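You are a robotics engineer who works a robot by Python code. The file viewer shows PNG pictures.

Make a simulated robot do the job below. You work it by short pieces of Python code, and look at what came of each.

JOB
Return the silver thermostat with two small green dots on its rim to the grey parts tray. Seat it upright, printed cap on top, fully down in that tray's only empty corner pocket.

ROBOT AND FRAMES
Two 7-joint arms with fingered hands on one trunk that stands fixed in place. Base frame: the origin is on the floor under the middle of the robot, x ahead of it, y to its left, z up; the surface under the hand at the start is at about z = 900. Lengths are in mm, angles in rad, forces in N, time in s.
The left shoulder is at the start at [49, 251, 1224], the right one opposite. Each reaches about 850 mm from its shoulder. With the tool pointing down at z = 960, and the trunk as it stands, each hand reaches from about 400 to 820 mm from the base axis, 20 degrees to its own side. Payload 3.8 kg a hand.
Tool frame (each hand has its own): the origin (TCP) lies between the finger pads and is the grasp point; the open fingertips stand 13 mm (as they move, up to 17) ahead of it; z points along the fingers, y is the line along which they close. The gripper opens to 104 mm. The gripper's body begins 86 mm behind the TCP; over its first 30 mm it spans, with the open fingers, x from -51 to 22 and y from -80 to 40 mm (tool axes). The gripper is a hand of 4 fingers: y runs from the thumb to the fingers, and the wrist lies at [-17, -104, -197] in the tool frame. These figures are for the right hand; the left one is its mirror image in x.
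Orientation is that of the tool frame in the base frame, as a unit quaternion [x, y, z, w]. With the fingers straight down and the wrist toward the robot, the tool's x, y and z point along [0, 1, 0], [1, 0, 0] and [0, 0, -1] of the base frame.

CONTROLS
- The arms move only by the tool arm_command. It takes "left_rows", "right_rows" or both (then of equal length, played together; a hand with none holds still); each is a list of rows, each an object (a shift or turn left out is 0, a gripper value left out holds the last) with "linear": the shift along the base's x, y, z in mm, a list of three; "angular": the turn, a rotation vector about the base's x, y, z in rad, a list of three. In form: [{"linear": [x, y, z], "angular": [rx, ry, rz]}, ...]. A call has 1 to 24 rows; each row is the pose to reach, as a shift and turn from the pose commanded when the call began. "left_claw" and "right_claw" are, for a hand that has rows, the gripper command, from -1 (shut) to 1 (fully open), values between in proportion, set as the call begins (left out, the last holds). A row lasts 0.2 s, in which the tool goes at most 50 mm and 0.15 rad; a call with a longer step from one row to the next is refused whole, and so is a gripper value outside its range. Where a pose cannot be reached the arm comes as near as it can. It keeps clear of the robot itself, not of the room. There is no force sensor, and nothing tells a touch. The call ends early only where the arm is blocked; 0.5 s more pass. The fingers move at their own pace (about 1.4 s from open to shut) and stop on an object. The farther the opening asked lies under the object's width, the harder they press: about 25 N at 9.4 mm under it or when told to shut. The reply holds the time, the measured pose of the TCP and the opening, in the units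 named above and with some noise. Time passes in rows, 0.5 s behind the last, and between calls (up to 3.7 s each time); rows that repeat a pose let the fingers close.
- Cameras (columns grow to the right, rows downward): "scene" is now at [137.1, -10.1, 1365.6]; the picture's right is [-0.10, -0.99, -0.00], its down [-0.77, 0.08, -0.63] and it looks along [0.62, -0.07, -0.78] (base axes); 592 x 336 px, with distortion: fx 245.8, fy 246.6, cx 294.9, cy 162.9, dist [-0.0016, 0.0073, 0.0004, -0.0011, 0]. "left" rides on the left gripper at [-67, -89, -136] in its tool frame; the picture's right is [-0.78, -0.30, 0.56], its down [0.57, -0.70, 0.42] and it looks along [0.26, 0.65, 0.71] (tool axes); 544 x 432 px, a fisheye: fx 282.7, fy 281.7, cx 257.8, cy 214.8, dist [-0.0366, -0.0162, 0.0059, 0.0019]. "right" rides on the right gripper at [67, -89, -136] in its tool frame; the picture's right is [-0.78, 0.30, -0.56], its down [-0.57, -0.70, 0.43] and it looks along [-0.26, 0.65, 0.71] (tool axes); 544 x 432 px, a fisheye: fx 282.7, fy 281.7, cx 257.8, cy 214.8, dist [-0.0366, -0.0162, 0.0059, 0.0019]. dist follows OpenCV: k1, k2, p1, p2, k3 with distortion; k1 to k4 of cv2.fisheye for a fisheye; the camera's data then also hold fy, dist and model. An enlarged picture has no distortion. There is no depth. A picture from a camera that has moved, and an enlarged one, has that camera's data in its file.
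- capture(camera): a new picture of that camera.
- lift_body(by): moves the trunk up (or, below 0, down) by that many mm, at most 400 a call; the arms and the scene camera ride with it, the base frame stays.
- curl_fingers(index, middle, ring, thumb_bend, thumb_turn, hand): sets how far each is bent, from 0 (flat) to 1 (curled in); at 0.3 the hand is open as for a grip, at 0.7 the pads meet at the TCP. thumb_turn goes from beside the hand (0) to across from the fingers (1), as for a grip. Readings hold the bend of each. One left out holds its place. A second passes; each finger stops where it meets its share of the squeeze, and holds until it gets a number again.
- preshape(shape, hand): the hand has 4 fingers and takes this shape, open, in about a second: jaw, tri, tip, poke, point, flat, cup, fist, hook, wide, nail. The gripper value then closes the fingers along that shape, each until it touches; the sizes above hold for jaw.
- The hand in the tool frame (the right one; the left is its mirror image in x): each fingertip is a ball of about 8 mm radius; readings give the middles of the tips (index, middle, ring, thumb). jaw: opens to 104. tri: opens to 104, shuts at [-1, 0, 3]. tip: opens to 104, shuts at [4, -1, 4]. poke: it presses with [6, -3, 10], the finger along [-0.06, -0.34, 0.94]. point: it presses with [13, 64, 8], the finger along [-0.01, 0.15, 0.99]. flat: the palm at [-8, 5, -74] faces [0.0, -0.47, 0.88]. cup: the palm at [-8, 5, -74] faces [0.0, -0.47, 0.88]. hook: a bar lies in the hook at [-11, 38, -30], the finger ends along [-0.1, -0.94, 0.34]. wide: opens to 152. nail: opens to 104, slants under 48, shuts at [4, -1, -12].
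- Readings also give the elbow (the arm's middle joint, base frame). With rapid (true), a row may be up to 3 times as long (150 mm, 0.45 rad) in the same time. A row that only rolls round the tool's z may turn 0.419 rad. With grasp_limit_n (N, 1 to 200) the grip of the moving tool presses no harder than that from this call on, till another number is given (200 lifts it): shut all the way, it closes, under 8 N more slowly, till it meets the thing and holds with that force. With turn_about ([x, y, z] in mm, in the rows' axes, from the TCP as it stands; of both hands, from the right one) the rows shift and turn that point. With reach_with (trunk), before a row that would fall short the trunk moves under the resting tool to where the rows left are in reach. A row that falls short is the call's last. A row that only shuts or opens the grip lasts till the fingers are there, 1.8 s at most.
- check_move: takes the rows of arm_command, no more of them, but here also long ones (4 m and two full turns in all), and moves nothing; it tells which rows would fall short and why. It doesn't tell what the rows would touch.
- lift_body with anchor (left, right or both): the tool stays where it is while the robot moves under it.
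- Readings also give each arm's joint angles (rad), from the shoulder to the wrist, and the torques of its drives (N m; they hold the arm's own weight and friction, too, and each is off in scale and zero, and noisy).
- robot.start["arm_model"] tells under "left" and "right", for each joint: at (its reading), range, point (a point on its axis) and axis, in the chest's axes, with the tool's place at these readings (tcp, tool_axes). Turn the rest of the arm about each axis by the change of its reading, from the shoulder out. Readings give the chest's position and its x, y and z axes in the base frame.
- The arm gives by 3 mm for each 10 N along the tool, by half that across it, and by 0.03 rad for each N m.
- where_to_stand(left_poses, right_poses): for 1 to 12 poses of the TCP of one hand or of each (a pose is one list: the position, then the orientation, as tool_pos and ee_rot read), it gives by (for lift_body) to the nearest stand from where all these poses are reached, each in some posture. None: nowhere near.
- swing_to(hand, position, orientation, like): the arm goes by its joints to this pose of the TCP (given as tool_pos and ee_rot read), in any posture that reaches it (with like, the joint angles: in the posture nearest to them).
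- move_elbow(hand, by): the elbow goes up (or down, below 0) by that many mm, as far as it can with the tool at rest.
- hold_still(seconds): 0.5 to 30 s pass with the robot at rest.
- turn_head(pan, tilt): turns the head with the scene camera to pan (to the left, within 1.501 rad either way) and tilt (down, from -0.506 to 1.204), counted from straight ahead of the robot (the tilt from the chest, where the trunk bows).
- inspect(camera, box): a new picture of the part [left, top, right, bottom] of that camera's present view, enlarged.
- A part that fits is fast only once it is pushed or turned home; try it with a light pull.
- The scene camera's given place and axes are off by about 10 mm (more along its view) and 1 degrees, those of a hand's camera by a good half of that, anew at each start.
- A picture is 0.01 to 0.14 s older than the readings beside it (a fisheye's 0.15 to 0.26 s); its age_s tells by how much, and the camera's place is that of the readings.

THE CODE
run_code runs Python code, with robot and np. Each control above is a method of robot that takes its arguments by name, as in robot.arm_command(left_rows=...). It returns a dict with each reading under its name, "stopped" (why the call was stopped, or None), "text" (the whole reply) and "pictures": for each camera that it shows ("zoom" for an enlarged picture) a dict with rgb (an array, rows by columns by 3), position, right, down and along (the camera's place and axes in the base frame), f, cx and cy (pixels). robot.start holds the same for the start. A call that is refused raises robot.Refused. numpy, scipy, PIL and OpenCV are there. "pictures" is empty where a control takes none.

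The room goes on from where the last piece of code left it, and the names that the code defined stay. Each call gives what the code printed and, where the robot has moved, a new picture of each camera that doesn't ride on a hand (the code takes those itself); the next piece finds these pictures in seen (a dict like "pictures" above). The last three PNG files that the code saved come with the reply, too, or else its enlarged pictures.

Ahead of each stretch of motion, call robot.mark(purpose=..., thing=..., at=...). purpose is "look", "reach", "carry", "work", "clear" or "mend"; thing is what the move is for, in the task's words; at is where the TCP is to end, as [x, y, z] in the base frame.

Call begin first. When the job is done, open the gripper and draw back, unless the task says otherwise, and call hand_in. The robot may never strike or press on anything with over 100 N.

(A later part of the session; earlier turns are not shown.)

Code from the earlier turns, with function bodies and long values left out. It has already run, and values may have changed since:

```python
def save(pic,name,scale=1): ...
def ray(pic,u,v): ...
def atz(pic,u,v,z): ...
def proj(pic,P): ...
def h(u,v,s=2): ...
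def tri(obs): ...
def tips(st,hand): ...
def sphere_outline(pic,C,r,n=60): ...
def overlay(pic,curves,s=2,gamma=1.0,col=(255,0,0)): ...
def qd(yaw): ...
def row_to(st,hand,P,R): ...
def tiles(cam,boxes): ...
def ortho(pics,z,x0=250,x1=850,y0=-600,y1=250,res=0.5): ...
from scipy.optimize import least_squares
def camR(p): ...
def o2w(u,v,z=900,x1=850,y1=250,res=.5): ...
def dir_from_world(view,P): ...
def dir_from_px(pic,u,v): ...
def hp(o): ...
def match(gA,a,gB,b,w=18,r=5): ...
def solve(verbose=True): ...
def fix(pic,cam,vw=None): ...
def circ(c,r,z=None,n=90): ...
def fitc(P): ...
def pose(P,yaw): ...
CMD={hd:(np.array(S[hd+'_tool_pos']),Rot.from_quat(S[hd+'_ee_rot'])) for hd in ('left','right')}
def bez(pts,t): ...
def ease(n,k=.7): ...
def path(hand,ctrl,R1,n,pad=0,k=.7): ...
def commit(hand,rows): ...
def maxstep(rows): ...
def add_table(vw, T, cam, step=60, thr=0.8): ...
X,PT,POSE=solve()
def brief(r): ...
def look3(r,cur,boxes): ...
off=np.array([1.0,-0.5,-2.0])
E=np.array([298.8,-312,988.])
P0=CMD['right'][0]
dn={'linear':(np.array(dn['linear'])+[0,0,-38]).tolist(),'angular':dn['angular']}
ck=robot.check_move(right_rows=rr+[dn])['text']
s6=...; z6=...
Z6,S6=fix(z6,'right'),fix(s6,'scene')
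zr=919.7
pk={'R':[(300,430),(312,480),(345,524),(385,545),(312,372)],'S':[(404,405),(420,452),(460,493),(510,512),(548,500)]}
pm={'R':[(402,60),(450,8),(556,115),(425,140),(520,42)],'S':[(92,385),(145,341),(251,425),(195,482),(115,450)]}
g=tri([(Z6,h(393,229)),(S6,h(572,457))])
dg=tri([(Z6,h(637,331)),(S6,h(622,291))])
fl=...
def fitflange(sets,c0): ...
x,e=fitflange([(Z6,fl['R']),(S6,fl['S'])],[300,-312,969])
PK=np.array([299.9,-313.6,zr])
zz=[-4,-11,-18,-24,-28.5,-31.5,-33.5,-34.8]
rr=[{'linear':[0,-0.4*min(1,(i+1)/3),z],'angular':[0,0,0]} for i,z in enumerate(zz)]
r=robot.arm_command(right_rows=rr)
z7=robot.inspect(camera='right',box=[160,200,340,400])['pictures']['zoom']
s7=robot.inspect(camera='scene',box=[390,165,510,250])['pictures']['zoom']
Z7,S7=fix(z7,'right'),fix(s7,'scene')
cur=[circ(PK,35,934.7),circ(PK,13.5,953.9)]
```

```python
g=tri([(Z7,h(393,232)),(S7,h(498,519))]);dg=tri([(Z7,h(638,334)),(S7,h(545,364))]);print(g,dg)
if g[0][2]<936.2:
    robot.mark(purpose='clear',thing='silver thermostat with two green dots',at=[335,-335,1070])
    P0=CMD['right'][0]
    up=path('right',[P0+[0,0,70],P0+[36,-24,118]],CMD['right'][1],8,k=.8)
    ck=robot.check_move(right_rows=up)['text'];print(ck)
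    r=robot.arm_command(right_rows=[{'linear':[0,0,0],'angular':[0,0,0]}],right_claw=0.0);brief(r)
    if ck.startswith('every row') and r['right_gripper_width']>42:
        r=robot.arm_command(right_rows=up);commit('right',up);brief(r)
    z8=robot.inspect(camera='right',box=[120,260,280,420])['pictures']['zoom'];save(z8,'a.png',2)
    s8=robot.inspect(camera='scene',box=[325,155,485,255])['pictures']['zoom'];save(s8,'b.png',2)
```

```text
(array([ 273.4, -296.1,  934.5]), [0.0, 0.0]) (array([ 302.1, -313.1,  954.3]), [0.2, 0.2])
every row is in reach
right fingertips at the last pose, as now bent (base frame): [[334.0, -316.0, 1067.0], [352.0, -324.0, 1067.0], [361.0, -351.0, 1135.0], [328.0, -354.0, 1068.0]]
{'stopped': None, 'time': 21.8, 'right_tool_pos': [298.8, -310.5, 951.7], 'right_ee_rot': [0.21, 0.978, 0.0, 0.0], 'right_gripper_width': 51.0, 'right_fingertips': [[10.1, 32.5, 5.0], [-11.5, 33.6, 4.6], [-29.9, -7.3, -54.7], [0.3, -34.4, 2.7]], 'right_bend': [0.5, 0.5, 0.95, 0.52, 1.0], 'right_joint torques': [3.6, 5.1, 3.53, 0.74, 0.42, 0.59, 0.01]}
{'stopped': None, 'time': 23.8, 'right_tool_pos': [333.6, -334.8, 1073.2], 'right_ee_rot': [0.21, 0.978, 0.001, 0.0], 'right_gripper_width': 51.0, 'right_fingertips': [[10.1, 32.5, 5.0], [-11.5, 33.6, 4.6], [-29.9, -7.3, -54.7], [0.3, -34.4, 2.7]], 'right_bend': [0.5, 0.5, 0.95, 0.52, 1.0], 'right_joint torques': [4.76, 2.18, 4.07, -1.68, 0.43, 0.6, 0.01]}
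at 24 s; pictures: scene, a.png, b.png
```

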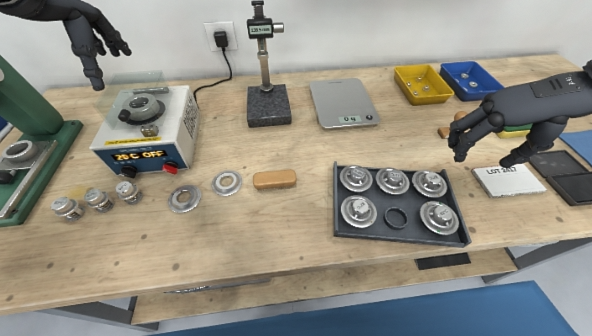

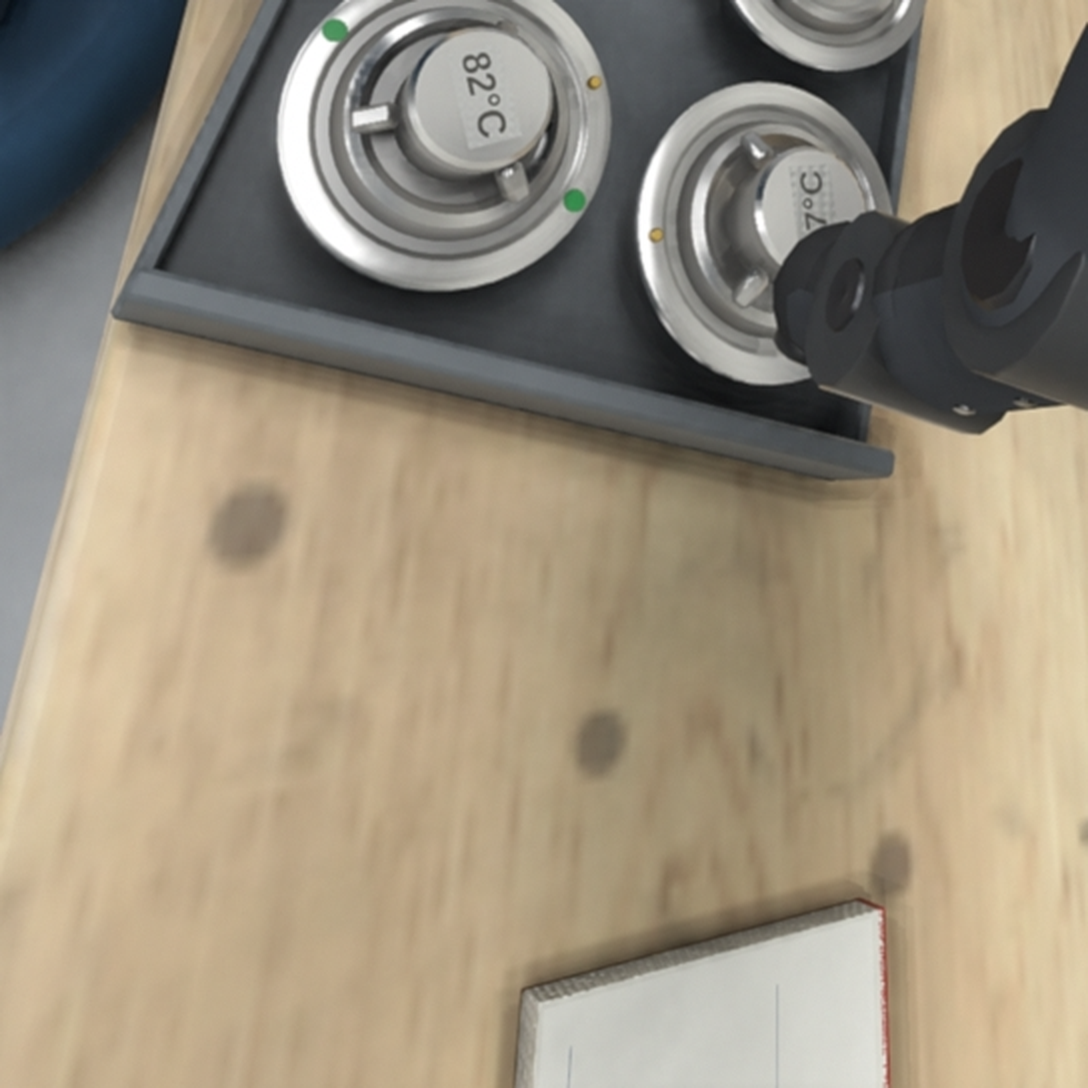

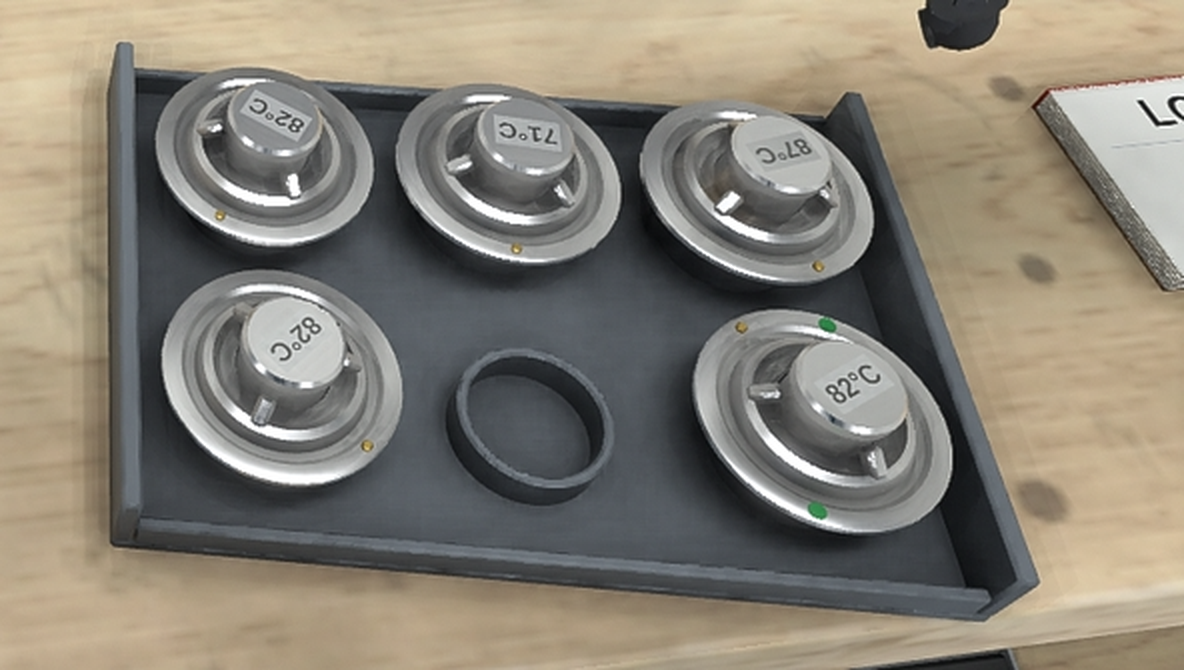

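```python
Z8,S8=fix(z8,'right'),fix(s8,'scene')
out={}
for k,a,b in (('dot1',(335,30),(817,511)),('dot2',(574,201),(828,325)),('pin',(594,83),(741,327)),('neighbour pin',(656,234),(818,267))):
    out[k]=tri([(Z8,h(*a)),(S8,h(*b))]);print(k,out[k])
print('centre',(out['dot1'][0]+out['dot2'][0])/2,'pocket',PK,'neighbour pin at start',PT['p3'].round(1))
```

```text
dot1 (array([ 274.3, -297.5,  933.1]), [1.0, 1.0])
dot2 (array([ 330.1, -329.4,  933.1]), [1.4, 1.4])
pin (array([ 332.1, -302.3,  934.3]), [1.3, 1.3])
neighbour pin (array([ 349.6, -335.7,  934.1]), [1.7, 1.7])
centre [ 302.2  -313.45  933.1 ] pocket [ 299.9 -313.6  919.7] neighbour pin at start [ 346.8 -334.4  935.5]
at 24 s; pictures: none, as the robot has not moved
```

Request:
hand_in()

```text
Handed in.
```

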